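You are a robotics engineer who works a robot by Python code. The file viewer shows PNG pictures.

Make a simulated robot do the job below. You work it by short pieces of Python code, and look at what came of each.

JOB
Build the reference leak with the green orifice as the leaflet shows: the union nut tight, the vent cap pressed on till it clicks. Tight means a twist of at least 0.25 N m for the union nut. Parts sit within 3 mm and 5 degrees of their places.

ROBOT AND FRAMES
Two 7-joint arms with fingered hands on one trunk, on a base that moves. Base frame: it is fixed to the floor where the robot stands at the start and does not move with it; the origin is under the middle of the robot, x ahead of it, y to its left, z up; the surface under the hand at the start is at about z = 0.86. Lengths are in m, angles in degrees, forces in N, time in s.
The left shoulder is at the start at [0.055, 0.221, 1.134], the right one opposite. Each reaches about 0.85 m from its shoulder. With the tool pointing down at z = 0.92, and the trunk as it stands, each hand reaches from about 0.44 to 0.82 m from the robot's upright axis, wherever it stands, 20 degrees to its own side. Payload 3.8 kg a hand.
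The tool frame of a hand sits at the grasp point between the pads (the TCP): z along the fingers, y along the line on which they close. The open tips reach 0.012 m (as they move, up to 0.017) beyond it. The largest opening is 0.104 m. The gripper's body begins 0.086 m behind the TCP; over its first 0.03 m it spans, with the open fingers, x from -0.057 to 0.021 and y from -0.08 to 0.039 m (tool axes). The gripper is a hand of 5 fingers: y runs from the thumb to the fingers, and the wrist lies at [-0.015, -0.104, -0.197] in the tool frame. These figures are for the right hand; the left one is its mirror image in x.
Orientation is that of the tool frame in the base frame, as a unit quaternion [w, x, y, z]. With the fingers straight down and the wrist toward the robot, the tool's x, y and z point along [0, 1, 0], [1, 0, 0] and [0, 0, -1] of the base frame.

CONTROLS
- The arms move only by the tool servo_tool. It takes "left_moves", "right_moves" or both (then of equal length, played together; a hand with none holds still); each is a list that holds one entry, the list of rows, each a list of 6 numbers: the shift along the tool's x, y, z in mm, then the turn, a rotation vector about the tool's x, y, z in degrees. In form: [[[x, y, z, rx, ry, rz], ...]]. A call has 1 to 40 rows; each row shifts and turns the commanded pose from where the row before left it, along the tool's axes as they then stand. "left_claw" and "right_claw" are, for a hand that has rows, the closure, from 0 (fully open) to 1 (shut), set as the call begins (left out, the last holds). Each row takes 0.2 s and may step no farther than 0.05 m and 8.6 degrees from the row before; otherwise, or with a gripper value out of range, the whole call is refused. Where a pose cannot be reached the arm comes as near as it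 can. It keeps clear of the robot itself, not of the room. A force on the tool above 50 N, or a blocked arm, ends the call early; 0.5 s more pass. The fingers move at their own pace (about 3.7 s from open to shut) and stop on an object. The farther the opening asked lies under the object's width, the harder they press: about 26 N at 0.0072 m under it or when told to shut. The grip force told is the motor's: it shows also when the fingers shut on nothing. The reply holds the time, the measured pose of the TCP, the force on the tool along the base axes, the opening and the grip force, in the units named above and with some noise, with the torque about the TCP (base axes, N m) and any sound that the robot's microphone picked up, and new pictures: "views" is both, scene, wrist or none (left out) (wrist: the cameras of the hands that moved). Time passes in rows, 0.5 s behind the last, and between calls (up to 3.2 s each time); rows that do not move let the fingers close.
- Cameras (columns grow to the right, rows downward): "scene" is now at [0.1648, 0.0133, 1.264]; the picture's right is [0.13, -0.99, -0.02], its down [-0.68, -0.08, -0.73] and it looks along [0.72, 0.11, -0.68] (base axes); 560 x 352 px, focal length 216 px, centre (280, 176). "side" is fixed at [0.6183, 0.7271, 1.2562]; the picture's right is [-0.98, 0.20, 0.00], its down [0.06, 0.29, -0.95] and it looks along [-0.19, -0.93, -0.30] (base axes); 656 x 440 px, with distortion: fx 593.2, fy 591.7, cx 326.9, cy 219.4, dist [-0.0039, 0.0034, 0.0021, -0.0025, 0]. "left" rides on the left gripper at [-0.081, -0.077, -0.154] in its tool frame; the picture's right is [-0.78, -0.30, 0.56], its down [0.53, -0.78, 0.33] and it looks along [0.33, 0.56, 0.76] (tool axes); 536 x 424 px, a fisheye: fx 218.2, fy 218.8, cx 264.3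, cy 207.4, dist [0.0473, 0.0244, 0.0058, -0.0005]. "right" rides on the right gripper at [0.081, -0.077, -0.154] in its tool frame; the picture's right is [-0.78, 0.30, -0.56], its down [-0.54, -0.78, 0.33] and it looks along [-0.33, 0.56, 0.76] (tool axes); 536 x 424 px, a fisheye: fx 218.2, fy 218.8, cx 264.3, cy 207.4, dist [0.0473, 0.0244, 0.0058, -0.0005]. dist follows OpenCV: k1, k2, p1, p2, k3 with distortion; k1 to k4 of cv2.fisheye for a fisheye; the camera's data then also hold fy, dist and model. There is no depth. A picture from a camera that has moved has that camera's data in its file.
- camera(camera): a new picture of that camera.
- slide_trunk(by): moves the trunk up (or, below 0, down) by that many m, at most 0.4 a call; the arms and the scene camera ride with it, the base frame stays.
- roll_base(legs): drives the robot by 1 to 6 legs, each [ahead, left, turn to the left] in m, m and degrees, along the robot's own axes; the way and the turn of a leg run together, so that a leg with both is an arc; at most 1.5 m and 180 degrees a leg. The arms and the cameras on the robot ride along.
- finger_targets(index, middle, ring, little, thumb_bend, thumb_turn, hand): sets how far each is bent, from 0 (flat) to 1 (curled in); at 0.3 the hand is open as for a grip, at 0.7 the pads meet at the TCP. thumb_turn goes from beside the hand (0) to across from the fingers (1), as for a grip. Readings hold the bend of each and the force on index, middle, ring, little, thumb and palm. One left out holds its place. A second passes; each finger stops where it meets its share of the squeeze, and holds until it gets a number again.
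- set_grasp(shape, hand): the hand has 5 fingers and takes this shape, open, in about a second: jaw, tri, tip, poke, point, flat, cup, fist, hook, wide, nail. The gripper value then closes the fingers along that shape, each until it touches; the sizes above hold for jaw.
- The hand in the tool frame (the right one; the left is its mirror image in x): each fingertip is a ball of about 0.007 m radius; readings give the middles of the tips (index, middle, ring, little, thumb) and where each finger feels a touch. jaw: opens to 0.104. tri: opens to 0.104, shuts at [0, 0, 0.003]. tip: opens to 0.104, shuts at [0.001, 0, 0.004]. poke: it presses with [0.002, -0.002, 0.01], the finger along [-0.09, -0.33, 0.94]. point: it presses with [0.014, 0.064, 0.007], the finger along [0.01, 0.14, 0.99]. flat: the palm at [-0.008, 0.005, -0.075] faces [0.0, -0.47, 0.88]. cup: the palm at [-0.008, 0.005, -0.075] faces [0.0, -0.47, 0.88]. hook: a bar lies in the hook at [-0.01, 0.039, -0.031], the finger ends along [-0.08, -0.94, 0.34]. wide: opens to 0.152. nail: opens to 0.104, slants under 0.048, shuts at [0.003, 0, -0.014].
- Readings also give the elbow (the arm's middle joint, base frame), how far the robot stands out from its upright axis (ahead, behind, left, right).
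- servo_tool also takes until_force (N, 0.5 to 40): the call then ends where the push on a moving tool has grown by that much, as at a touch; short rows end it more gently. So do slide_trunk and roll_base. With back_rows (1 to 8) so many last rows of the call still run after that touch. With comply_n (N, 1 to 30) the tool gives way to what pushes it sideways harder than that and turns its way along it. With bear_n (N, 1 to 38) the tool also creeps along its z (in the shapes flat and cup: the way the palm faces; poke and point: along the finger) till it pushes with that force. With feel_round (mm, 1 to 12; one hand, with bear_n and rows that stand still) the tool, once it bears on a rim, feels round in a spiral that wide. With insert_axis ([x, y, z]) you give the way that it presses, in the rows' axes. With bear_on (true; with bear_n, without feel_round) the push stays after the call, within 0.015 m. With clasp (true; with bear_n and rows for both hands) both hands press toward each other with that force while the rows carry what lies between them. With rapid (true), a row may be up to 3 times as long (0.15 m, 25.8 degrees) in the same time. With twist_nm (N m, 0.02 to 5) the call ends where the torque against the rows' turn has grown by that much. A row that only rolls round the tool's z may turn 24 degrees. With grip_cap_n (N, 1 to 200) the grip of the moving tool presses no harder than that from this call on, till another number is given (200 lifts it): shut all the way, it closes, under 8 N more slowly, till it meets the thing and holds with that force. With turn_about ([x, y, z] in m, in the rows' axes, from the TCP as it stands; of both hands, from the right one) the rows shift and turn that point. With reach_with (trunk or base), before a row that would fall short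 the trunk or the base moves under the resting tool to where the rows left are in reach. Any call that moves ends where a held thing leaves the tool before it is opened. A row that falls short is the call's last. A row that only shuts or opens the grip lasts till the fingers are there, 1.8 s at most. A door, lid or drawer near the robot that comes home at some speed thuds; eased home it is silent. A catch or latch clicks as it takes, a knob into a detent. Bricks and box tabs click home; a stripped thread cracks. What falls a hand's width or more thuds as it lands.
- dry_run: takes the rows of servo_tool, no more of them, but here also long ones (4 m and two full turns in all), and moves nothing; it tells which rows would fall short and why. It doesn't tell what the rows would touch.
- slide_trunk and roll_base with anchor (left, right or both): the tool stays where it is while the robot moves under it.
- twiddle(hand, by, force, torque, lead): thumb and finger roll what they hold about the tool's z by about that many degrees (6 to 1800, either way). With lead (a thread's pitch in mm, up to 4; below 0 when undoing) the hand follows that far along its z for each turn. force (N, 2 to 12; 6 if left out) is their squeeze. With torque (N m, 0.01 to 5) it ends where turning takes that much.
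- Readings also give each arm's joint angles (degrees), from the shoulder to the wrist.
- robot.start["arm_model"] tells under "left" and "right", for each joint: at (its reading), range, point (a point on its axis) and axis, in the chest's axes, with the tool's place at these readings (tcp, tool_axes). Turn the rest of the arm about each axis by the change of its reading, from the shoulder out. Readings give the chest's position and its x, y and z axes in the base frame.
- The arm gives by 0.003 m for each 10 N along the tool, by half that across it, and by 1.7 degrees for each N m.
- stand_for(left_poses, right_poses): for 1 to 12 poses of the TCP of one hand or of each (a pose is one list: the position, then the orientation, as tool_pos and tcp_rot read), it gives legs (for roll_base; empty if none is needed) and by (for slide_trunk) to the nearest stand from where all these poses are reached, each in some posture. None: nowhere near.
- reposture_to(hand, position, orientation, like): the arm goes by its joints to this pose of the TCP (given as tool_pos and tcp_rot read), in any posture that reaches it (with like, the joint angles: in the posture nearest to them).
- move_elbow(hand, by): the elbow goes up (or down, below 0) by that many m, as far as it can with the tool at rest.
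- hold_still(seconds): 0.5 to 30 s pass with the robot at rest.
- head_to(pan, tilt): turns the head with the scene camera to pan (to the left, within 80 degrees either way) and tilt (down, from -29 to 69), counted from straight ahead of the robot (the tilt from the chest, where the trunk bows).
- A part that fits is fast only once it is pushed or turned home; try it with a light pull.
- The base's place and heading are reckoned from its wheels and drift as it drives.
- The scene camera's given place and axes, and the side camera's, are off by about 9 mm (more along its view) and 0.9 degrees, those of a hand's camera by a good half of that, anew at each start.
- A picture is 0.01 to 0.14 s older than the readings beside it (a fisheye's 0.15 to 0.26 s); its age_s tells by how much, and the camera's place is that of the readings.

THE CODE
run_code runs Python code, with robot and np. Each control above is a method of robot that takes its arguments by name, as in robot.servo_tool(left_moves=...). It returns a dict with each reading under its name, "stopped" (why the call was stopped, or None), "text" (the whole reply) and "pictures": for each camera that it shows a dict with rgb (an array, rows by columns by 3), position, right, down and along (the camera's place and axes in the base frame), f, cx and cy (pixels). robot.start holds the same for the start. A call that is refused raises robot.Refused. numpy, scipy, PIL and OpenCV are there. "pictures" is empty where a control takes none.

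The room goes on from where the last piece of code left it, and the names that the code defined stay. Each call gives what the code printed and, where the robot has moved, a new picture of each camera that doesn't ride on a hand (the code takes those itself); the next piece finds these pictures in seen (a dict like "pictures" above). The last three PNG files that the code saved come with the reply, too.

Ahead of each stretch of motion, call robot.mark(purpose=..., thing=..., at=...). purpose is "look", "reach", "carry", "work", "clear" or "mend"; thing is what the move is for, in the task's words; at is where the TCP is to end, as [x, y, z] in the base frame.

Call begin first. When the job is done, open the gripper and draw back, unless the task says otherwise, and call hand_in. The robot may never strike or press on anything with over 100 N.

Request:
begin()

```text
The code runs in /workdir/runs/start0.
time_s: 0.0
left_tool_pos: [0.5165, 0.1595, 1.1821]
left_tcp_rot: [0.0, 0.707, 0.707, 0.0]
left_force: [-0.7, 0.4, 0.8]
left_wrist_torque: [0.0, 0.01, -0.01]
left_gripper_width: 0.1036
left_finger_force: 0.1
left_shape: jaw
left_bend: [0.3, 0.3, 0.3, 0.3, 0.3, 0.97]
left_finger forces: [0.1, 0.1, 0.0, 0.1, 0.0, 0.0]
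left_fingertips: [[-0.0054, 0.058, 0.0027], [0.0112, 0.0588, 0.0042], [0.0281, 0.0603, -0.0001], [0.0431, 0.0572, -0.0183], [0.0003, -0.0596, 0.0021]]
left_joint angles: [95.7, 35.3, -41.6, 102.0, 60.3, -115.2, 45.9]
left_elbow: [0.3062, 0.3737, 1.1414]
right_tool_pos: [0.5404, -0.2138, 1.1261]
right_tcp_rot: [0.001, 0.708, 0.706, -0.001]
right_force: [0.3, 0.5, 0.5]
right_wrist_torque: [-0.03, -0.04, -0.03]
right_gripper_width: 0.1037
right_finger_force: 0.1
right_shape: jaw
right_bend: [0.3, 0.3, 0.3, 0.3, 0.3, 0.97]
right_finger forces: [0.0, 0.1, 0.0, 0.0, 0.0, 0.0]
right_fingertips: [[0.0062, 0.0588, 0.003], [-0.0112, 0.0593, 0.0044], [-0.0286, 0.0592, 0.0002], [-0.0431, 0.0573, -0.0191], [0.0001, -0.0598, 0.0026]]
right_joint angles: [83.6, 43.0, -36.7, 104.8, 57.1, -108.1, 38.9]
right_elbow: [0.276, -0.4068, 1.097]
trunk travel left (down, up): [-0.213, 0.243]
robot x, y, heading: [-0.0002, 0.0014, -0.1]
stands out: [0.617, 0.316, 0.453, 0.488]
chest position: [0.0157, 0.0005, 1.1401]
chest axes: [[0.9878, 0.0, -0.1558], [0.0, 1.0, 0.0], [0.1558, 0.0, 0.9878]]
head pan, tilt: [7.7, 34.0]
at 0 s; pictures: scene, side
```

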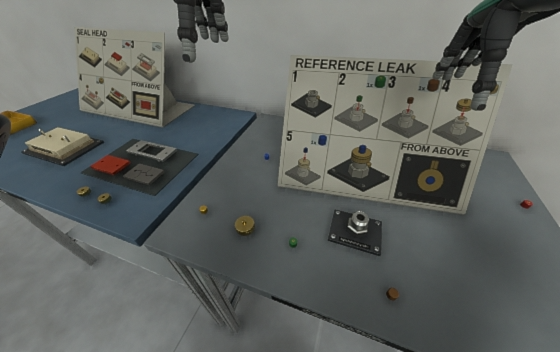

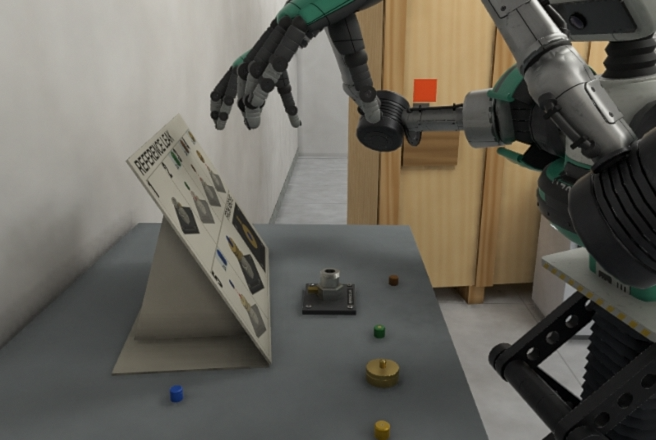

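```python
from PIL import Image
import cv2, os
print(robot.start.keys())
print(robot.start["arm_model"])
def up(p,name,box=None,s=3):
    im=Image.fromarray(p['rgb'] if isinstance(p,dict) else p)
    if box: im=im.crop(box)
    im=im.resize((int(im.width*s),int(im.height*s)),Image.LANCZOS); im.save(name)
P0={}
for c in ['scene','side','left','right']:
    r=robot.camera(camera=c); P0[c]=r['pictures'][c]
    print(c,{k:v for k,v in P0[c].items() if k!='rgb'})
up(P0['scene'],'a.png',(270,45,510,225),5)
up(P0['left'],'b.png',None,2)
up(P0['right'],'c.png',None,2)
```

```text
dict_keys(['stopped', 'text', 'time_s', 'left_tool_pos', 'left_tcp_rot', 'left_force', 'left_wrist_torque', 'left_gripper_width', 'left_finger_force', 'left_shape', 'left_bend', 'left_finger forces', 'left_fingertips', 'left_joint angles', 'left_elbow', 'right_tool_pos', 'right_tcp_rot', 'right_force', 'right_wrist_torque', 'right_gripper_width', 'right_finger_force', 'right_shape', 'right_bend', 'right_finger forces', 'right_fingertips', 'right_joint angles', 'right_elbow', 'trunk travel left (down, up)', 'robot x, y, heading', 'stands out', 'chest position', 'chest axes', 'head pan, tilt', 'pictures', 'arm_model'])
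{'left': {'at': [95.74, 35.31, -41.63, 101.97, 60.31, -115.17, 45.92], 'range': [[-66.0, 170.0], [-23.0, 147.0], [-147.0, 147.0], [2.0, 144.0], [-164.0, 164.0], [-115.0, 115.0], [-172.0, 172.0]], 'point': [[0.0396, 0.1521, 0.0002], [0.0396, 0.2211, 0.0002], [0.1108, 0.2717, 0.0074], [0.2858, 0.3739, 0.0473], [0.325, 0.319, 0.133], [0.3545, 0.174, 0.2999], [0.394, 0.174, 0.2616]], 'axis': [[0.0, -1.0, 0.0], [-0.1004, 0.0, 0.9949], [-0.8119, -0.578, -0.0819], [0.4965, -0.61, -0.6176], [-0.132, 0.6501, -0.7483], [-0.4993, -0.6957, -0.5164], [-0.7189, 0.0, 0.6951]], 'slides': [False, False, False, False, False, False, False], 'tcp': [0.4884, 0.159, 0.1213], 'tool_axes': [[0.0, 1.0, 0.0], [0.9878, 0.0, 0.1558], [0.1558, 0.0, -0.9878]]}, 'right': {'at': [83.62, 43.0, -36.69, 104.81, 57.07, -108.09, 38.93], 'range': [[-66.0, 170.0], [-23.0, 147.0], [-147.0, 147.0], [2.0, 144.0], [-164.0, 164.0], [-115.0, 115.0], [-172.0, 172.0]], 'point': [[0.0396, -0.1521, 0.0002], [0.0396, -0.2211, 0.0002], [0.1033, -0.2808, -0.0069], [0.2665, -0.4073, -0.0012], [0.3216, -0.3609, 0.0806], [0.3867, -0.2278, 0.2473], [0.4262, -0.2278, 0.209]], 'axis': [[0.0, -1.0, 0.0], [-0.1109, 0.0, -0.9938], [0.7268, -0.682, -0.0811], [-0.4772, -0.5864, 0.6545], [0.2917, 0.5968, 0.7475], [0.4363, -0.7785, 0.4512], [0.7185, -0.0004, -0.6955]], 'slides': [False, False, False, False, False, False, False], 'tcp': [0.5205, -0.2128, 0.0687], 'tool_axes': [[0.0009, 1.0, 0.0003], [0.9879, -0.0009, 0.1553], [0.1553, 0.0002, -0.9879]]}}
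scene {'position': array([0.1648, 0.0133, 1.264 ]), 'right': array([ 0.1325, -0.991 , -0.0209]), 'down': array([-0.677 , -0.0751, -0.7322]), 'along': array([ 0.724 ,  0.1112, -0.6808]), 'f': 215.7, 'cx': 280.0, 'cy': 176.0, 'age_s': 0.096}
side {'position': array([0.6183, 0.7271, 1.2562]), 'right': array([-0.9796,  0.201 ,  0.    ]), 'down': array([ 0.0602,  0.2932, -0.9542]), 'along': array([-0.1918, -0.9347, -0.2993]), 'f': 593.2, 'cx': 326.9, 'cy': 219.4, 'fy': 591.7, 'dist': array([-0.0039,  0.0034,  0.0021, -0.0025,  0.    ]), 'model': 'radial', 'age_s': 0.094}
left {'position': array([0.4412, 0.077 , 1.3381]), 'right': array([-0.2955, -0.7763, -0.5568]), 'down': array([-0.777 ,  0.5344, -0.3327]), 'along': array([ 0.5559,  0.3343, -0.7611]), 'f': 218.2, 'cx': 264.3, 'cy': 207.4, 'fy': 218.8, 'dist': array([ 0.0473,  0.0244,  0.0058, -0.0005]), 'model': 'fisheye', 'age_s': 0.22}
right {'position': array([ 0.4644, -0.1324,  1.2812]), 'right': array([ 0.2964, -0.7763,  0.5563]), 'down': array([-0.7769, -0.5349, -0.3324]), 'along': array([ 0.5556, -0.3337, -0.7615]), 'f': 218.2, 'cx': 264.3, 'cy': 207.4, 'fy': 218.8, 'dist': array([ 0.0473,  0.0244,  0.0058, -0.0005]), 'model': 'fisheye', 'age_s': 0.18}
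at 0 s; pictures: a.png, b.png, c.png
```

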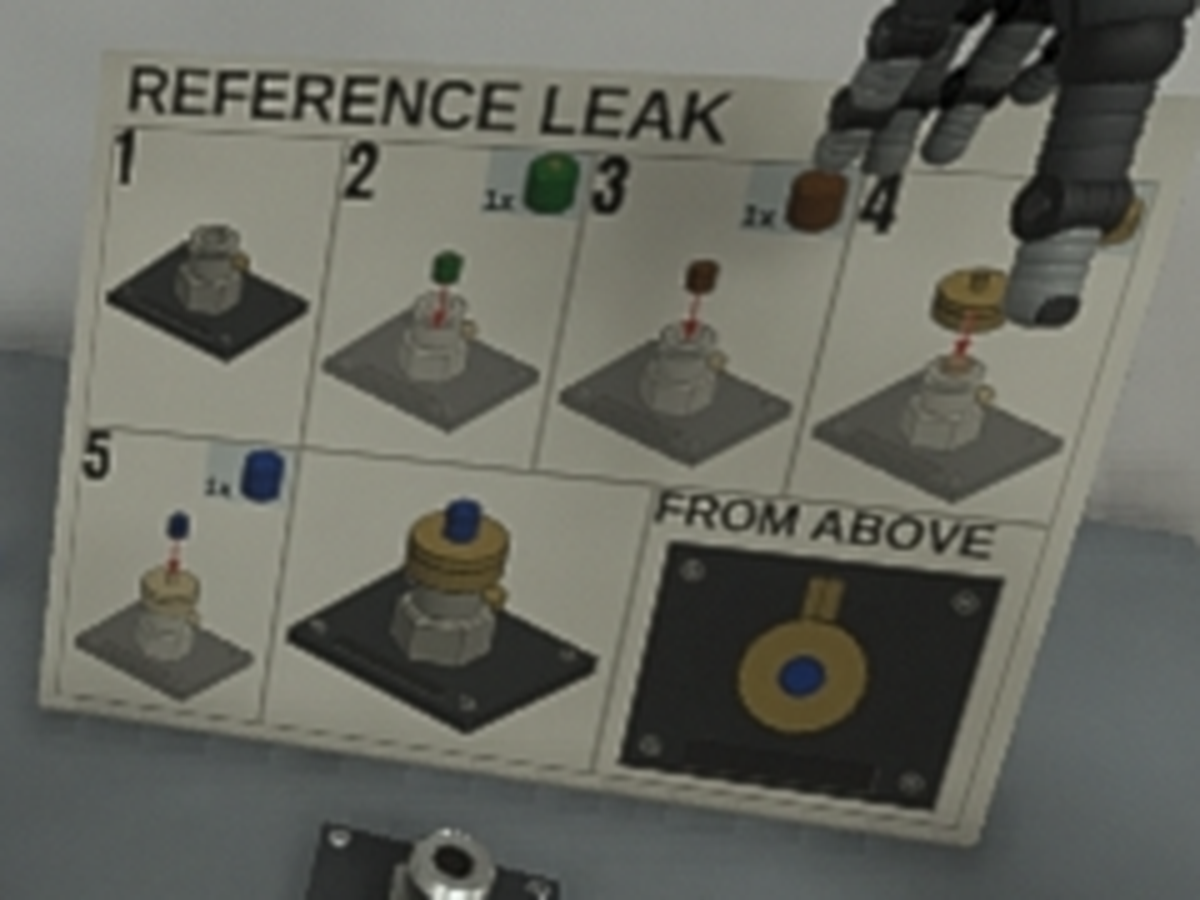

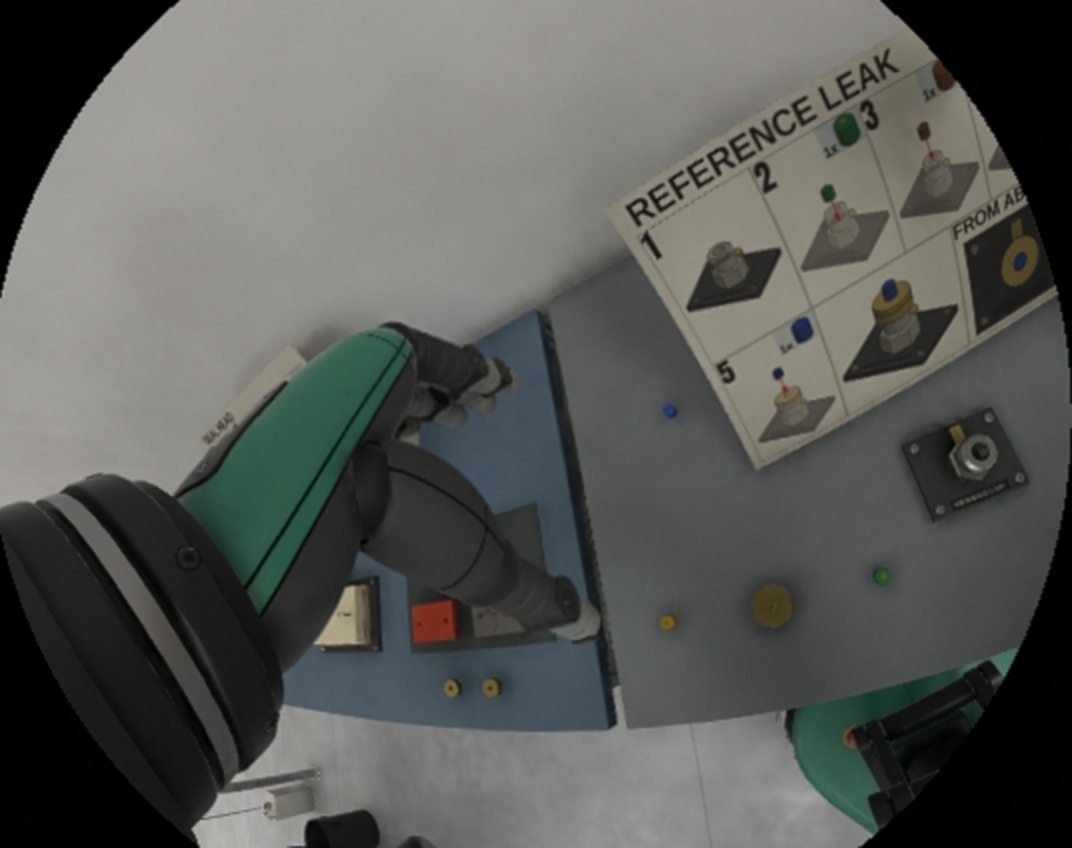

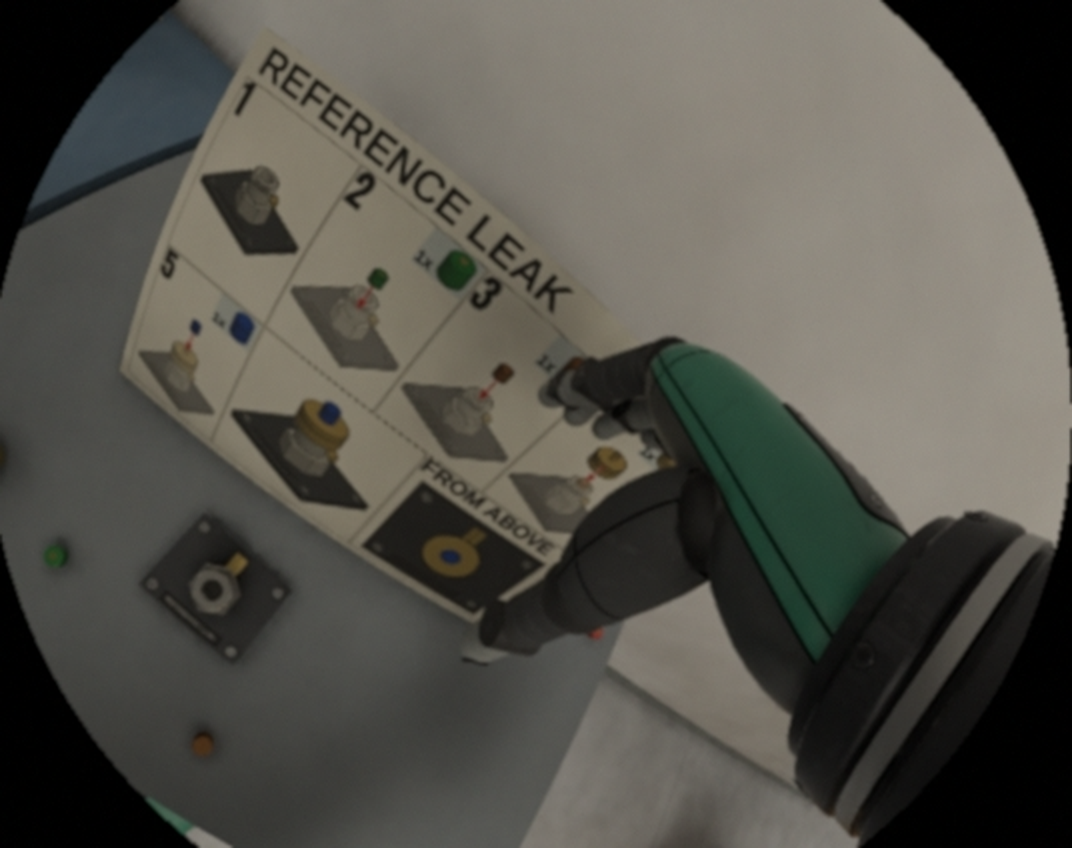

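```python
def avg(c,n=8):
    ps=[robot.camera(camera=c)['pictures'][c] for i in range(n)]
    p=dict(ps[-1]); p['f32']=np.mean([q['rgb'].astype(np.float32) for q in ps],0); p['rgb']=np.clip(p['f32']+.5,0,255).astype(np.uint8)
    for k in ['position','right','down','along']: p[k]=np.mean([q[k] for q in ps],0)
    return p
A0={c:avg(c,10) for c in ['scene','side','left','right']}
up(A0['side'],'a.png',(280,250,430,440),6)
up(A0['scene'],'b.png',(185,190,415,310),6)
up(A0['scene'],'c.png',(330,65,450,150),10)
```

```text
at 0 s; pictures: a.png, b.png, c.png
```

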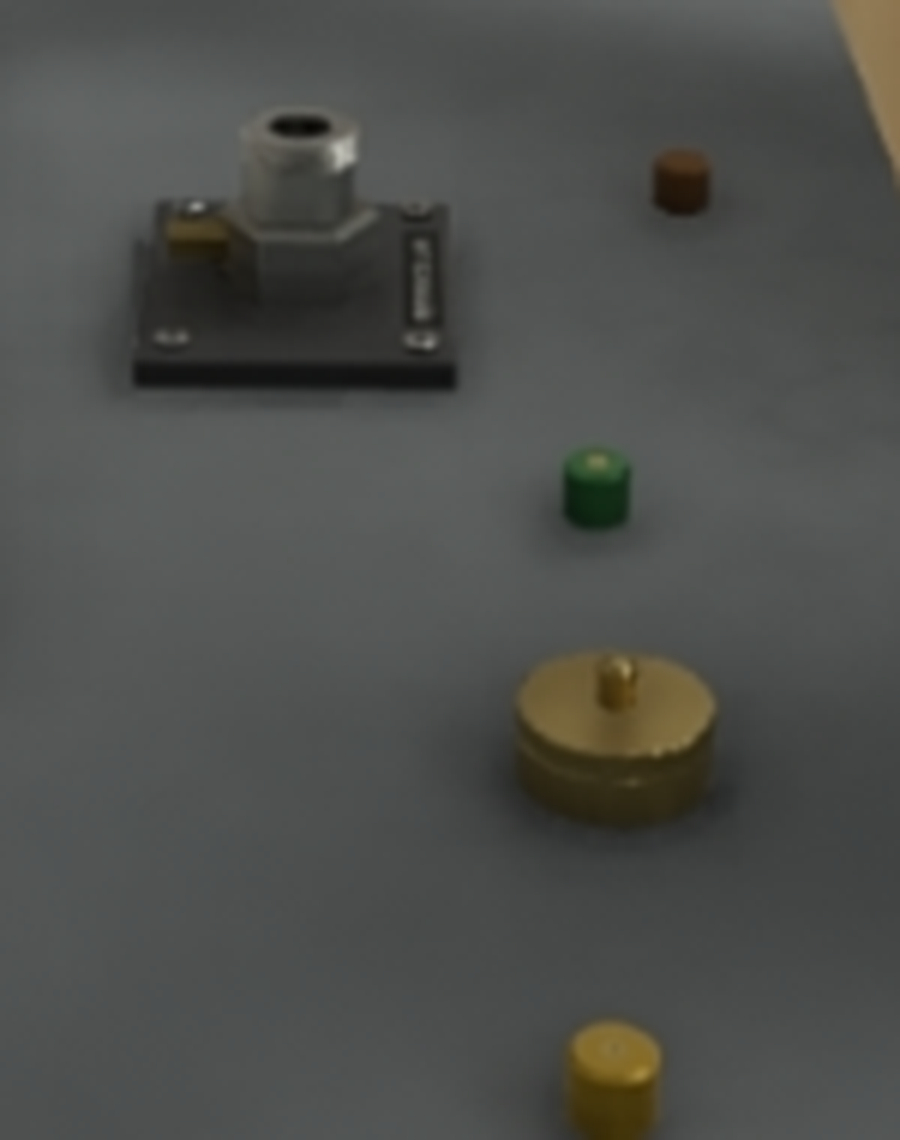

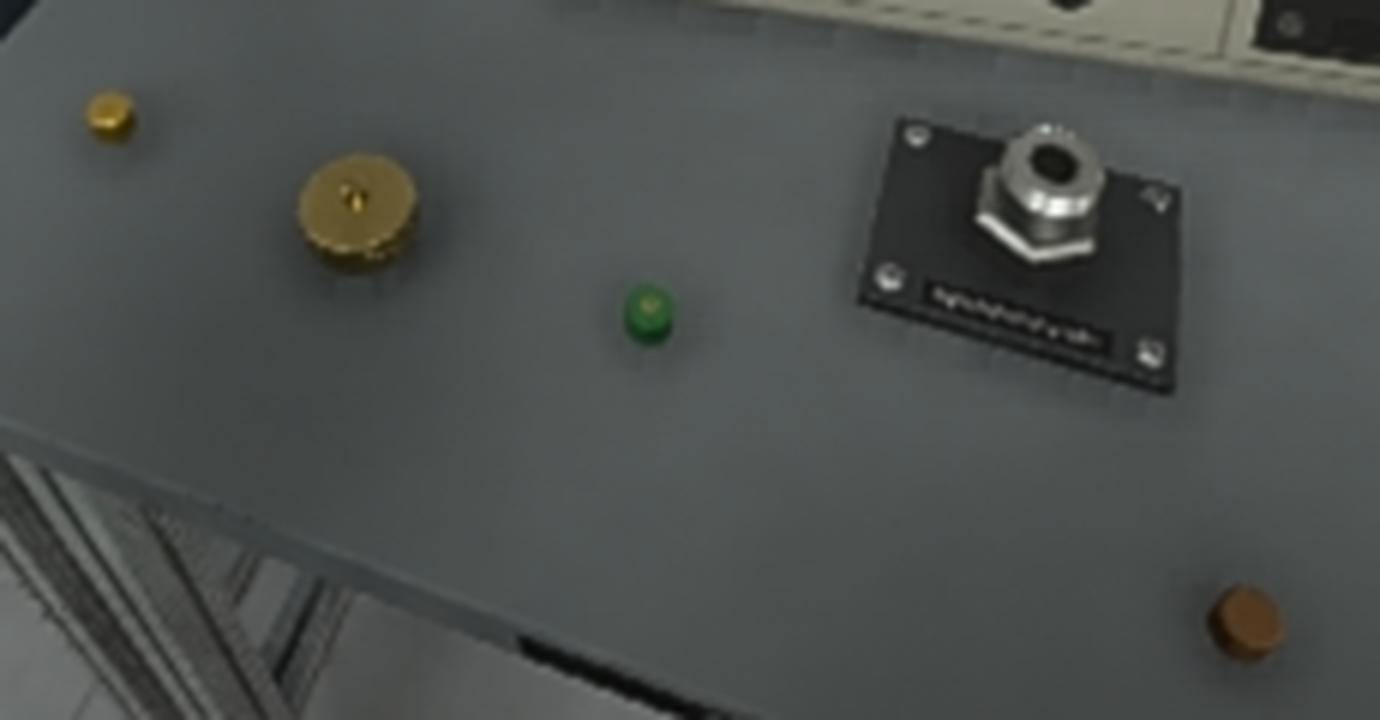

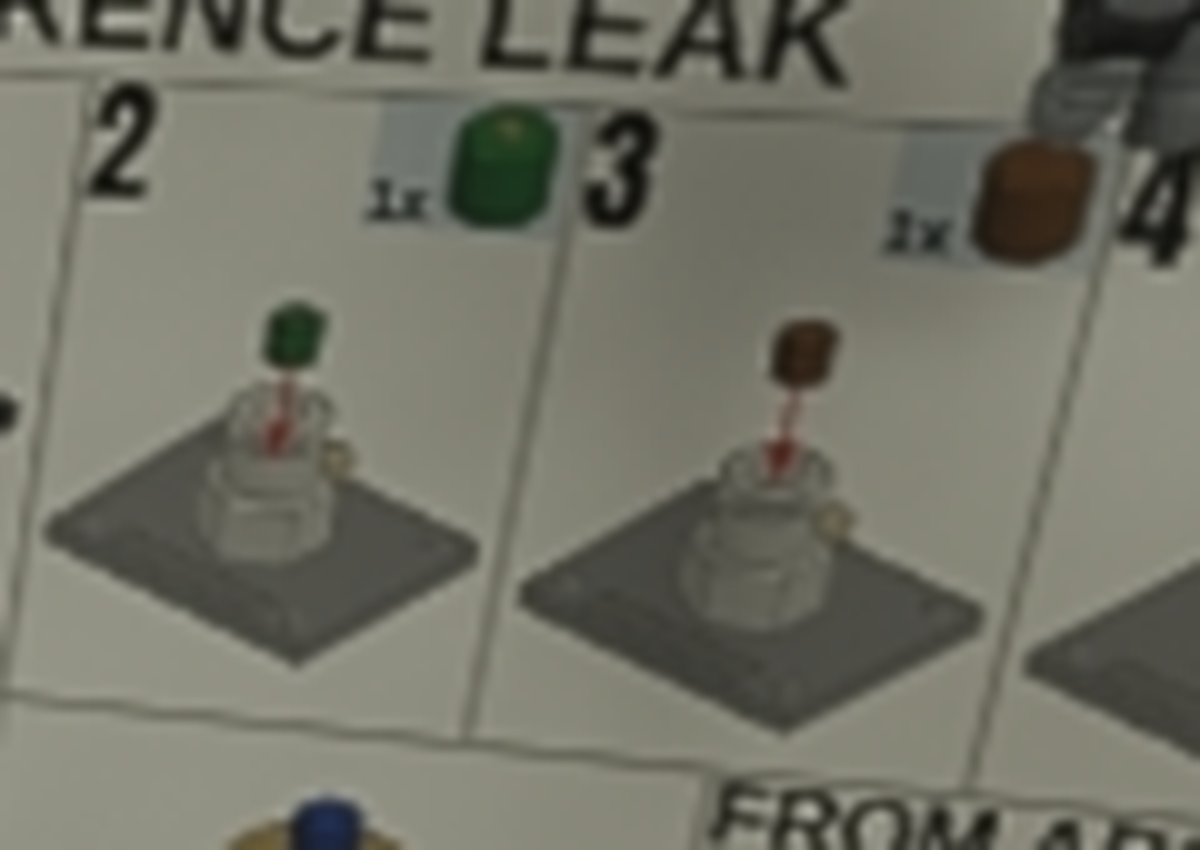

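```python
from PIL import ImageDraw
from scipy.spatial.transform import Rotation as Rot
from scipy.optimize import least_squares
def crop(p,box,s=6,pts=None,grid=10,gain=1.0):
    a=p['rgb'] if isinstance(p,dict) else p
    if gain!=1.0:
        a=p.get('f32',a) if isinstance(p,dict) else a
        a=np.clip(a.astype(np.float32)*gain,0,255).astype(np.uint8)
    im=Image.fromarray(a).crop(box); im=im.resize((int(im.width*s),int(im.height*s)),Image.BICUBIC)
    d=ImageDraw.Draw(im)
    if grid:
        for x in range((box[0]//grid+1)*grid,box[2],grid):
            X=(x-box[0]+.5)*s; d.line([(X,0),(X,6)],fill=(255,255,0)); d.text((X-8,7),str(x),fill=(255,255,0))
        for y in range((box[1]//grid+1)*grid,box[3],grid):
            Y=(y-box[1]+.5)*s; d.line([(0,Y),(6,Y)],fill=(255,255,0)); d.text((8,Y-5),str(y),fill=(255,255,0))
    if pts is not None:
        for q in pts:
            X=(q[0]-box[0]+.5)*s;Y=(q[1]-box[1]+.5)*s
            d.ellipse([X-1.2,Y-1.2,X+1.2,Y+1.2],fill=(255,0,255))
    return im
def tile(ims,name):
    W=sum(i.width for i in ims);H=max(i.height for i in ims);o=Image.new('RGB',(W,H));x=0
    for i in ims:o.paste(i,(x,0));x+=i.width
    o.save(name)
def camR(p):
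    M=np.array([p['right'],p['down'],p['along']],float);u,_,vt=np.linalg.svd(M);return u@vt
def proj(p,X,corr=None):
    X=np.atleast_2d(X); Xc=(X-p['position'])@camR(p).T
    if corr is not None: Xc=Rot.from_rotvec(corr[3:6]).apply(Xc-corr[:3])
    x=Xc[:,0]/Xc[:,2];y=Xc[:,1]/Xc[:,2];m=p.get('model')
    if m=='fisheye':
        rr=np.hypot(Xc[:,0],Xc[:,1]);t=np.arctan2(rr,Xc[:,2]);k=p['dist'];td=t*(1+k[0]*t**2+k[1]*t**4+k[2]*t**6+k[3]*t**8)
        x=Xc[:,0]/rr*td;y=Xc[:,1]/rr*td
    elif m=='radial':
        k1,k2,p1,p2,k3=p['dist'];r2=x*x+y*y;g=1+k1*r2+k2*r2**2+k3*r2**3
        x,y=x*g+2*p1*x*y+p2*(r2+2*x*x),y*g+p1*(r2+2*y*y)+2*p2*x*y
    return np.stack([p['f']*x+p['cx'],p.get('fy',p['f'])*y+p['cy']],1)
def onz(p,uv,z,corr=None):
    f=lambda q:proj(p,[q[0],q[1],z],corr)[0]-uv
    return np.r_[least_squares(f,[0.45,0]).x,z]
crop(A0['left'],(320,185,530,330),6,gain=1.4).save('a.png')
crop(A0['right'],(10,240,160,390),7,gain=1.6).save('b.png')
crop(A0['side'],(100,100,290,420),4,gain=1.4).save('c.png')
```

```text
at 0 s; pictures: a.png, b.png, c.png
```

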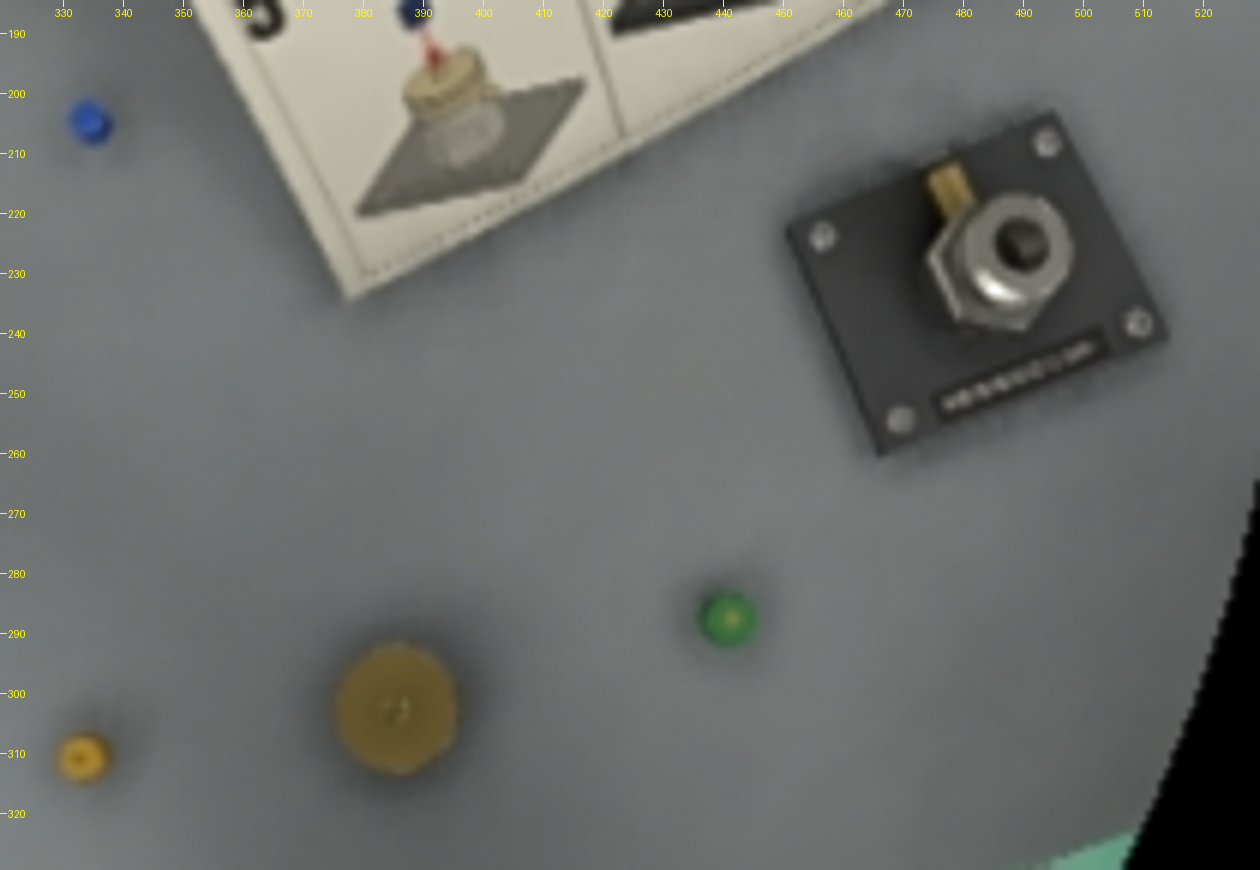

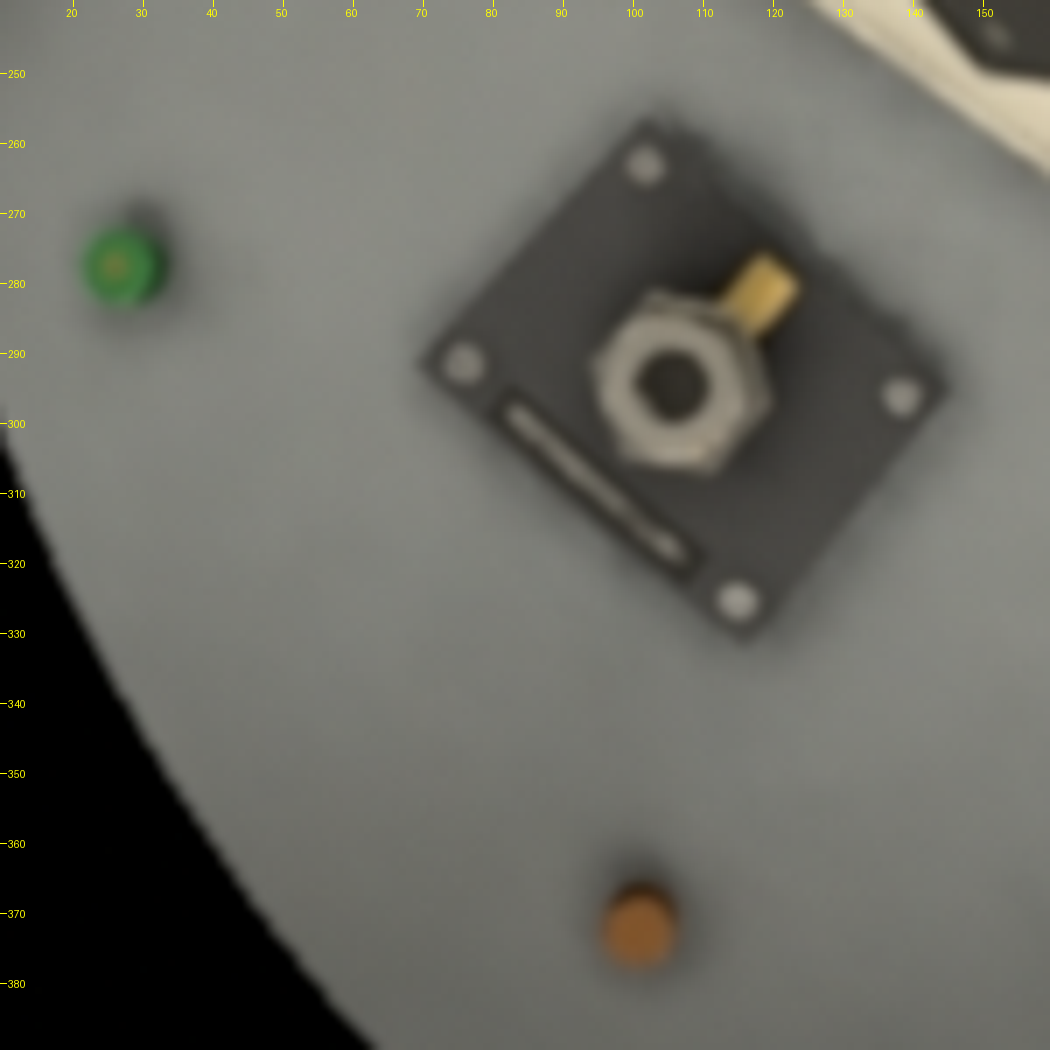

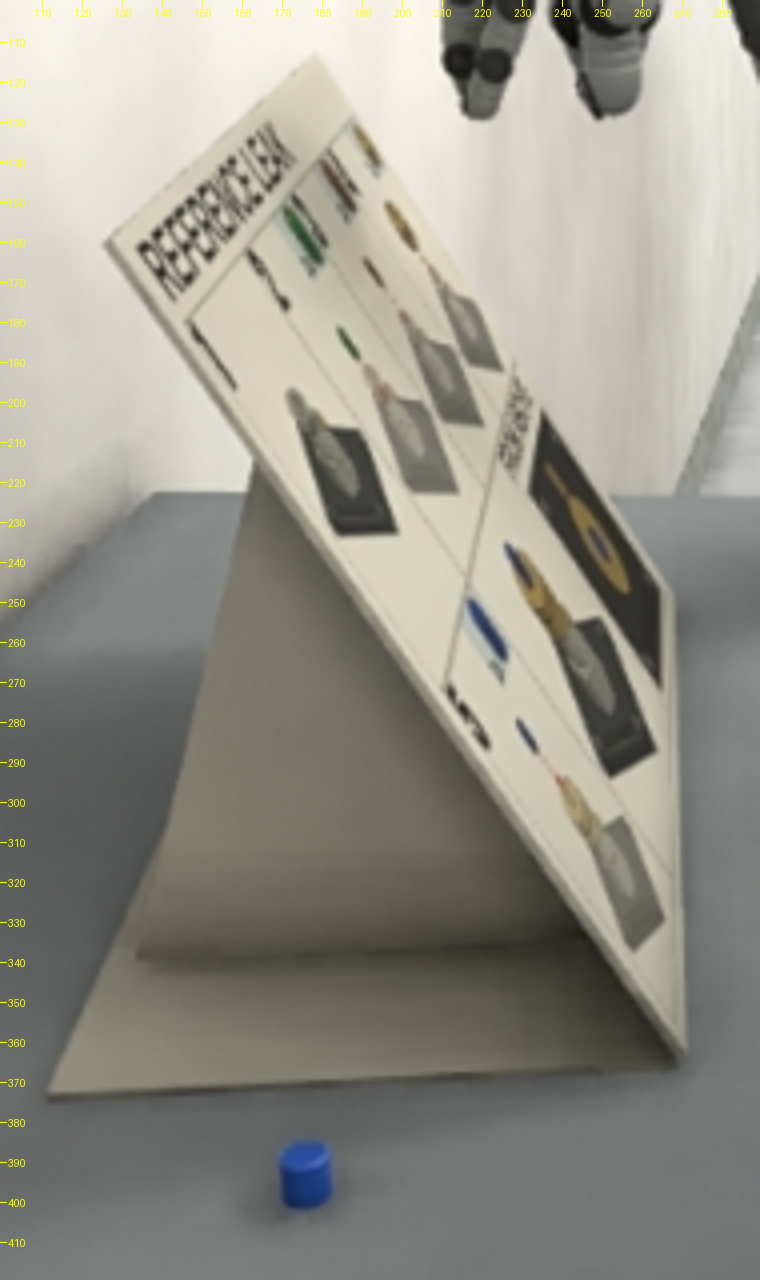

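```python
OBS=[] # (camname, pic, ptname, uv, sigma)
def add(cam,p,box,s,d,sig=0.35):
    for k,(X,Y) in d.items(): OBS.append((cam,p,k,np.array([box[0]+X/s-.5,box[1]+Y/s-.5]),sig))
add('side',A0['side'],(280,250),6,dict(bore=(299,126),FR=(195,207),NR=(417,209),FL=(171,338),NL=(421,341),green=(597,463),brown=(682,163),nut=(617,704),yellow=(614,1049)))
add('side',A0['side'],(100,100),4,dict(blue=(305,1155)))
add('side',A0['side'],(100,100),4,dict(TL=(108,243),TR=(317,53),BL=(686,1055),BR=(675,597)),0.8)
add('scene',A0['scene'],(185,190),6,dict(bore=(1053,163),FL=(917,135),FR=(1156,197),NL=(889,277),NR=(1150,352),green=(650,305),brown=(1251,619),nut=(357,204),yellow=(109,111)))
add('scene',A0['scene'],(270,45),5,dict(TL=(103,50),BL=(38,706),BR=(978,843)),0.8)
add('left',A0['left'],(320,185),6,dict(bore=(1023,245),FL=(822,237),FR=(1046,143),NL=(900,419),NR=(1139,323),green=(732,619),nut=(396,709),yellow=(80,759),blue=(88,119),BL=(349,302)))
add('left',A0['left'],(0,0),2,dict(TL=(606,207)),1)
add('right',A0['right'],(10,240),7,dict(bore=(672,386),FL=(645,164),FR=(901,397),NL=(463,363),NR=(738,601),green=(115,266),brown=(639,933)))
add('right',A0['right'],(0,0),2,dict(TL=(266,29),BL=(121,368),BR=(470,622)),1)
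CAMS=['scene','side','left','right']
PT={};CORR={c:np.zeros(6) for c in CAMS};PRI=[]
def bundle(verbose=True):
    names=sorted({o[2] for o in OBS if isinstance(o[2],str)})
    x0=np.r_[np.concatenate([CORR[c] for c in CAMS]),np.concatenate([PT.get(n,[0.5,0,0.88]) for n in names])]
    def f(x):
        C={c:x[6*i:6*i+6] for i,c in enumerate(CAMS)};Q={n:x[24+3*i:27+3*i] for i,n in enumerate(names)}
        r=[(proj(p,Q[k] if isinstance(k,str) else k,C[c])[0]-uv)/s for c,p,k,uv,s in OBS]
        for c in CAMS:
            g=1 if c in('scene','side') else .55
            r.append(C[c]/(g*np.r_[.0045,.0045,.007,[np.radians(.55)]*3]))
        for fn in PRI: r.append(np.atleast_1d(fn(Q)))
        return np.concatenate(r)
    s=least_squares(f,x0,x_scale=0.01);x=s.x;sd=np.sqrt(np.diag(np.linalg.pinv(s.jac.T@s.jac)))
    for i,c in enumerate(CAMS):
        CORR[c]=x[6*i:6*i+6]
        if verbose:print(c,np.round(CORR[c][:3]*1e3,1),np.round(np.degrees(CORR[c][3:]),2),np.round(sd[6*i:6*i+3]*1e3,1))
    for i,n in enumerate(names):
        PT[n]=x[24+3*i:27+3*i]
        if verbose:print(n,np.round(PT[n],4),np.round(sd[24+3*i:27+3*i]*1e3,1))
    res=s.fun[:2*len(OBS)].reshape(-1,2)
    print('rms',np.sqrt(np.mean(res**2)),[(i,o[0],o[2],np.round(r,1)) for i,(o,r) in enumerate(zip(OBS,res)) if np.abs(r).max()>2])
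PRI.append(lambda Q:[(Q['FL'][2]-Q[k][2])/.0003 for k in('FR','NL','NR')]+[(Q['TL'][2]-Q['TR'][2])/.001,(Q['BL'][2]-Q['BR'][2])/.001,(Q['green'][2]-Q['yellow'][2])/.0003])
bundle()
def size(cam,p,k,px): return px/p['f']*((PT[k]-p['position'])@p['along'])*1e3
for k,w in dict(green=68/6,brown=58/6,nut=201/6,bore=62/6,yellow=95/6,blue=52/4).items(): print(k,size('side',A0['side'],k,w))
print('neck',size('side',A0['side'],'bore',117/6),'nipple',size('side',A0['side'],'nut',39/6))
```

```text
scene [13.1 -0.5 11.8] [-0.08  0.24 -0.11] [2.6 2.9 2.7]
side [ 1.7 -1.6 -1.8] [-0.3   0.25  0.39] [3.  3.1 5.5]
left [-2.1  4.4 -1.2] [ 0.08  0.08 -0.7 ] [1.9 2.  2.4]
right [ 1.  -1.4  2.1] [ 0.03 -0.42 -0.01] [2.  2.  2.4]
BL [0.5551 0.0704 0.8667] [2.5 2.2 4. ]
BR [ 0.5155 -0.3457  0.8669] [2.9 4.3 4.1]
FL [ 0.4839 -0.075   0.8711] [2.3 2.3 3.9]
FR [ 0.4651 -0.1556  0.8711] [2.4 2.6 3.9]
NL [ 0.4228 -0.0618  0.871 ] [2.3 2.2 3.9]
NR [ 0.4048 -0.1427  0.8711] [2.4 2.6 3.9]
TL [0.7069 0.0545 1.1277] [3.  2.2 2.6]
TR [ 0.6672 -0.3712  1.1277] [ 3.6 18.7  2.8]
blue [0.6683 0.1173 0.8744] [2.9 2.4 3.9]
bore [ 0.4445 -0.1092  0.9118] [2.3 2.3 3.6]
brown [ 0.3259 -0.1538  0.8741] [2.5 2.6 3.9]
green [0.3999 0.0166 0.8751] [2.3 2.1 3.8]
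nut [0.426  0.1217 0.8771] [2.2 2.1 3.7]
yellow [0.457  0.2263 0.8751] [2.3 2.5 3.7]
rms 0.6379059417231558 [(25, 'scene', 'BR', array([-2.5, -0.1])), (46, 'right', 'BR', array([3.4, 2.1]))]
green 15.666800564600107
brown 16.194925073368786
nut 40.44761172906435
bore 15.993487770627038
yellow 16.363296943591898
blue 14.784934295416198
neck 30.181259180054248 nipple 7.848044066833381
at 0 s; pictures: none, as the robot has not moved
```

```python
R0=np.array([[0,1,0],[1,0,0],[0,0,-1.]]).T
def Ryaw(a): return Rot.from_euler('z',a,degrees=True)*Rot.from_matrix(R0)
def q2R(q): return Rot.from_quat([q[1],q[2],q[3],q[0]])
def R2q(R): q=R.as_quat(); return [float(q[3]),float(q[0]),float(q[1]),float(q[2])]
LAST=robot.start
def pose(h,r=None):
    r=r or LAST; return np.array(r[h+'_tool_pos']),q2R(r[h+'_tcp_rot'])
def rel(p0,Ra,p1,Rb): return [float(v) for v in np.r_[Ra.inv().apply(np.array(p1)-p0)*1e3,np.degrees((Ra.inv()*Rb).as_rotvec())]]
def dry(h,wps):
    p,R=pose(h);rows=[]
    for q,Q in wps: rows.append(rel(p,R,q,Q));p,R=np.array(q),Q
    return robot.dry_run(**{h+'_moves':[rows]})
r=dry('right',[(PT['brown'],Ryaw(60))]);print(r)
for h,k,ys in [('right','brown',[0,30,60,90,120]),('right','green',[0,30,60,90]),('left','green',[0,-30,-60,-90]),('right','bore',[-30,0,30,60,90,120,150]),('left','bore',[30,0,-30,-60,-90,-120,-150]),('left','nut',[0,-30,-60,-90]),('right','nut',[30,60,90,120]),('left','blue',[0,-30,-60,-90])]:
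    for y in ys:
        print(h,k,y,dry(h,[(PT[k],Ryaw(y))])['text'][:260].replace('\n',' '))
```

```text
uld fall short: row 1 (row 1: joint 4 at its end (1 is at the shoulder); short by 0.025 m and 4.0 degrees; the last pose is in reach with the trunk moved by 0.05 m; with reach_with the robot looks for a place from which the rows are in reach) righ
right brown 90 every row is in reach right fingertips at the last pose, as now bent (base frame): [[0.319, -0.095, 0.872], [0.336, -0.093, 0.871], [0.353, -0.093, 0.875], [0.368, -0.095, 0.894], [0.326, -0.212, 0.873]]
right brown 120 every row is in reach right fingertips at the last pose, as now bent (base frame): [[0.291, -0.105, 0.872], [0.305, -0.096, 0.871], [0.32, -0.087, 0.875], [0.334, -0.082, 0.894], [0.355, -0.204, 0.873]]
right green 0 every row is in reach right fingertips at the last pose, as now bent (base frame): [[0.457, 0.024, 0.873], [0.458, 0.007, 0.872], [0.458, -0.01, 0.876], [0.456, -0.025, 0.895], [0.34, 0.018, 0.874]]
right green 30 every row is in reach right fingertips at the last pose, as now bent (base frame): [[0.446, 0.052, 0.873], [0.456, 0.038, 0.872], [0.464, 0.023, 0.876], [0.47, 0.009, 0.895], [0.348, -0.012, 0.874]]
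right green 60 every row is in reach right fingertips at the last pose, as now bent (base frame): [[0.423, 0.071, 0.873], [0.438, 0.064, 0.872], [0.453, 0.055, 0.876], [0.465, 0.046, 0.895], [0.37, -0.033, 0.874]]
right green 90 every row is in reach right fingertips at the last pose, as now bent (base frame): [[0.393, 0.076, 0.873], [0.41, 0.077, 0.872], [0.427, 0.077, 0.876], [0.442, 0.075, 0.895], [0.399, -0.041, 0.874]]
left green 0 every row is in reach left fingertips at the last pose, as now bent (base frame): [[0.458, 0.01, 0.873], [0.459, 0.027, 0.872], [0.46, 0.044, 0.876], [0.457, 0.059, 0.895], [0.341, 0.016, 0.874]]
left green -30 every row is in reach left fingertips at the last pose, as now bent (base frame): [[0.447, -0.018, 0.873], [0.457, -0.004, 0.872], [0.466, 0.01, 0.876], [0.471, 0.025, 0.895], [0.349, 0.046, 0.874]]
left green -60 every row is in reach left fingertips at the last pose, as now bent (base frame): [[0.424, -0.037, 0.873], [0.439, -0.029, 0.872], [0.454, -0.022, 0.876], [0.466, -0.012, 0.895], [0.371, 0.067, 0.874]]
left green -90 every row is in reach left fingertips at the last pose, as now bent (base frame): [[0.394, -0.042, 0.873], [0.411, -0.043, 0.872], [0.428, -0.044, 0.876], [0.443, -0.041, 0.895], [0.4, 0.075, 0.874]]
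right bore -30 every row is in reach right fingertips at the last pose, as now bent (base frame): [[0.497, -0.132, 0.909], [0.49, -0.147, 0.908], [0.481, -0.162, 0.912], [0.472, -0.174, 0.931], [0.393, -0.078, 0.911]]
right bore 0 every row is in reach right fingertips at the last pose, as now bent (base frame): [[0.502, -0.102, 0.909], [0.503, -0.119, 0.908], [0.503, -0.136, 0.912], [0.501, -0.151, 0.931], [0.385, -0.108, 0.911]]
right bore 30 every row is in reach right fingertips at the last pose, as now bent (base frame): [[0.491, -0.074, 0.91], [0.501, -0.088, 0.909], [0.509, -0.102, 0.912], [0.515, -0.116, 0.931], [0.393, -0.137, 0.91]]
right bore 60 every row is in reach right fingertips at the last pose, as now bent (base frame): [[0.468, -0.055, 0.91], [0.483, -0.062, 0.909], [0.498, -0.071, 0.913], [0.51, -0.08, 0.932], [0.415, -0.159, 0.91]]
right bore 90 every row is in reach right fingertips at the last pose, as now bent (base frame): [[0.438, -0.05, 0.91], [0.455, -0.049, 0.909], [0.472, -0.049, 0.913], [0.487, -0.051, 0.932], [0.444, -0.167, 0.91]]
right bore 120 every row is in reach right fingertips at the last pose, as now bent (base frame): [[0.41, -0.061, 0.91], [0.424, -0.051, 0.909], [0.439, -0.043, 0.913], [0.453, -0.037, 0.932], [0.474, -0.159, 0.91]]
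right bore 150 every row is in reach right fingertips at the last pose, as now bent (base frame): [[0.391, -0.084, 0.91], [0.398, -0.069, 0.909], [0.407, -0.054, 0.913], [0.416, -0.042, 0.932], [0.495, -0.137, 0.91]]
left bore 30 every row is in reach left fingertips at the last pose, as now bent (base frame): [[0.498, -0.086, 0.91], [0.49, -0.071, 0.909], [0.483, -0.055, 0.913], [0.473, -0.044, 0.932], [0.394, -0.139, 0.911]]
left bore 0 every row is in reach left fingertips at the last pose, as now bent (base frame): [[0.503, -0.116, 0.91], [0.504, -0.099, 0.909], [0.505, -0.082, 0.913], [0.502, -0.067, 0.932], [0.386, -0.11, 0.911]]
left bore -30 every row is in reach left fingertips at the last pose, as now bent (base frame): [[0.492, -0.144, 0.91], [0.501, -0.13, 0.909], [0.511, -0.115, 0.913], [0.516, -0.101, 0.932], [0.394, -0.08, 0.911]]
left bore -60 every row is in reach left fingertips at the last pose, as now bent (base frame): [[0.469, -0.163, 0.91], [0.484, -0.155, 0.909], [0.499, -0.148, 0.913], [0.51, -0.138, 0.932], [0.415, -0.059, 0.911]]
left bore -90 every row is in reach left fingertips at the last pose, as now bent (base frame): [[0.439, -0.168, 0.91], [0.456, -0.169, 0.909], [0.473, -0.17, 0.913], [0.488, -0.167, 0.932], [0.445, -0.051, 0.911]]
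left bore -120 every row is in reach left fingertips at the last pose, as now bent (base frame): [[0.411, -0.157, 0.91], [0.425, -0.166, 0.909], [0.439, -0.176, 0.913], [0.453, -0.181, 0.932], [0.474, -0.059, 0.911]]
left bore -150 every row is in reach left fingertips at the last pose, as now bent (base frame): [[0.392, -0.134, 0.91], [0.399, -0.149, 0.909], [0.407, -0.164, 0.913], [0.417, -0.175, 0.932], [0.496, -0.08, 0.911]]
left nut 0 every row is in reach left fingertips at the last pose, as now bent (base frame): [[0.484, 0.115, 0.875], [0.485, 0.132, 0.874], [0.486, 0.149, 0.878], [0.483, 0.164, 0.897], [0.367, 0.121, 0.876]]
left nut -30 every row is in reach left fingertips at the last pose, as now bent (base frame): [[0.473, 0.087, 0.875], [0.483, 0.101, 0.874], [0.492, 0.115, 0.878], [0.497, 0.13, 0.897], [0.375, 0.151, 0.876]]
left nut -60 every row is in reach left fingertips at the last pose, as now bent (base frame): [[0.45, 0.068, 0.875], [0.465, 0.076, 0.874], [0.48, 0.083, 0.878], [0.492, 0.093, 0.897], [0.397, 0.172, 0.876]]
left nut -90 every row is in reach left fingertips at the last pose, as now bent (base frame): [[0.42, 0.063, 0.875], [0.437, 0.062, 0.874], [0.454, 0.061, 0.878], [0.469, 0.064, 0.897], [0.426, 0.18, 0.876]]
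right nut 30 every row is in reach right fingertips at the last pose, as now bent (base frame): [[0.472, 0.157, 0.876], [0.482, 0.143, 0.874], [0.49, 0.129, 0.878], [0.496, 0.115, 0.897], [0.374, 0.094, 0.876]]
right nut 60 every row is in reach right fingertips at the last pose, as now bent (base frame): [[0.449, 0.176, 0.876], [0.464, 0.169, 0.875], [0.479, 0.16, 0.879], [0.491, 0.151, 0.897], [0.396, 0.072, 0.876]]
right nut 90 every row is in reach right fingertips at the last pose, as now bent (base frame): [[0.419, 0.181, 0.876], [0.436, 0.182, 0.875], [0.453, 0.182, 0.879], [0.468, 0.18, 0.898], [0.425, 0.064, 0.876]]
right nut 120 every row is in reach right fingertips at the last pose, as now bent (base frame): [[0.391, 0.17, 0.876], [0.405, 0.18, 0.875], [0.42, 0.188, 0.879], [0.434, 0.194, 0.898], [0.455, 0.072, 0.876]]
left blue 0 every row is in reach left fingertips at the last pose, as now bent (base frame): [[0.727, 0.111, 0.873], [0.728, 0.128, 0.872], [0.729, 0.145, 0.876], [0.726, 0.16, 0.895], [0.61, 0.117, 0.874]]
left blue -30 every row is in reach left fingertips at the last pose, as now bent (base frame): [[0.716, 0.083, 0.873], [0.725, 0.097, 0.872], [0.734, 0.111, 0.876], [0.739, 0.126, 0.895], [0.617, 0.146, 0.874]]
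left blue -60 every row is in reach left fingertips at the last pose, as now bent (base frame): [[0.692, 0.064, 0.873], [0.708, 0.071, 0.872], [0.723, 0.079, 0.876], [0.734, 0.089, 0.895], [0.639, 0.168, 0.874]]
left blue -90 left hand would fall short: row 1 (row 1: the arm is stretched; short by 0.009 m and 2.0 degrees; the last pose is in reach with the trunk moved by -0.15 m; with reach_with the robot looks for a place from which the rows are in reach) left fingertips at the la
at 0 s; pictures: scene, side
```

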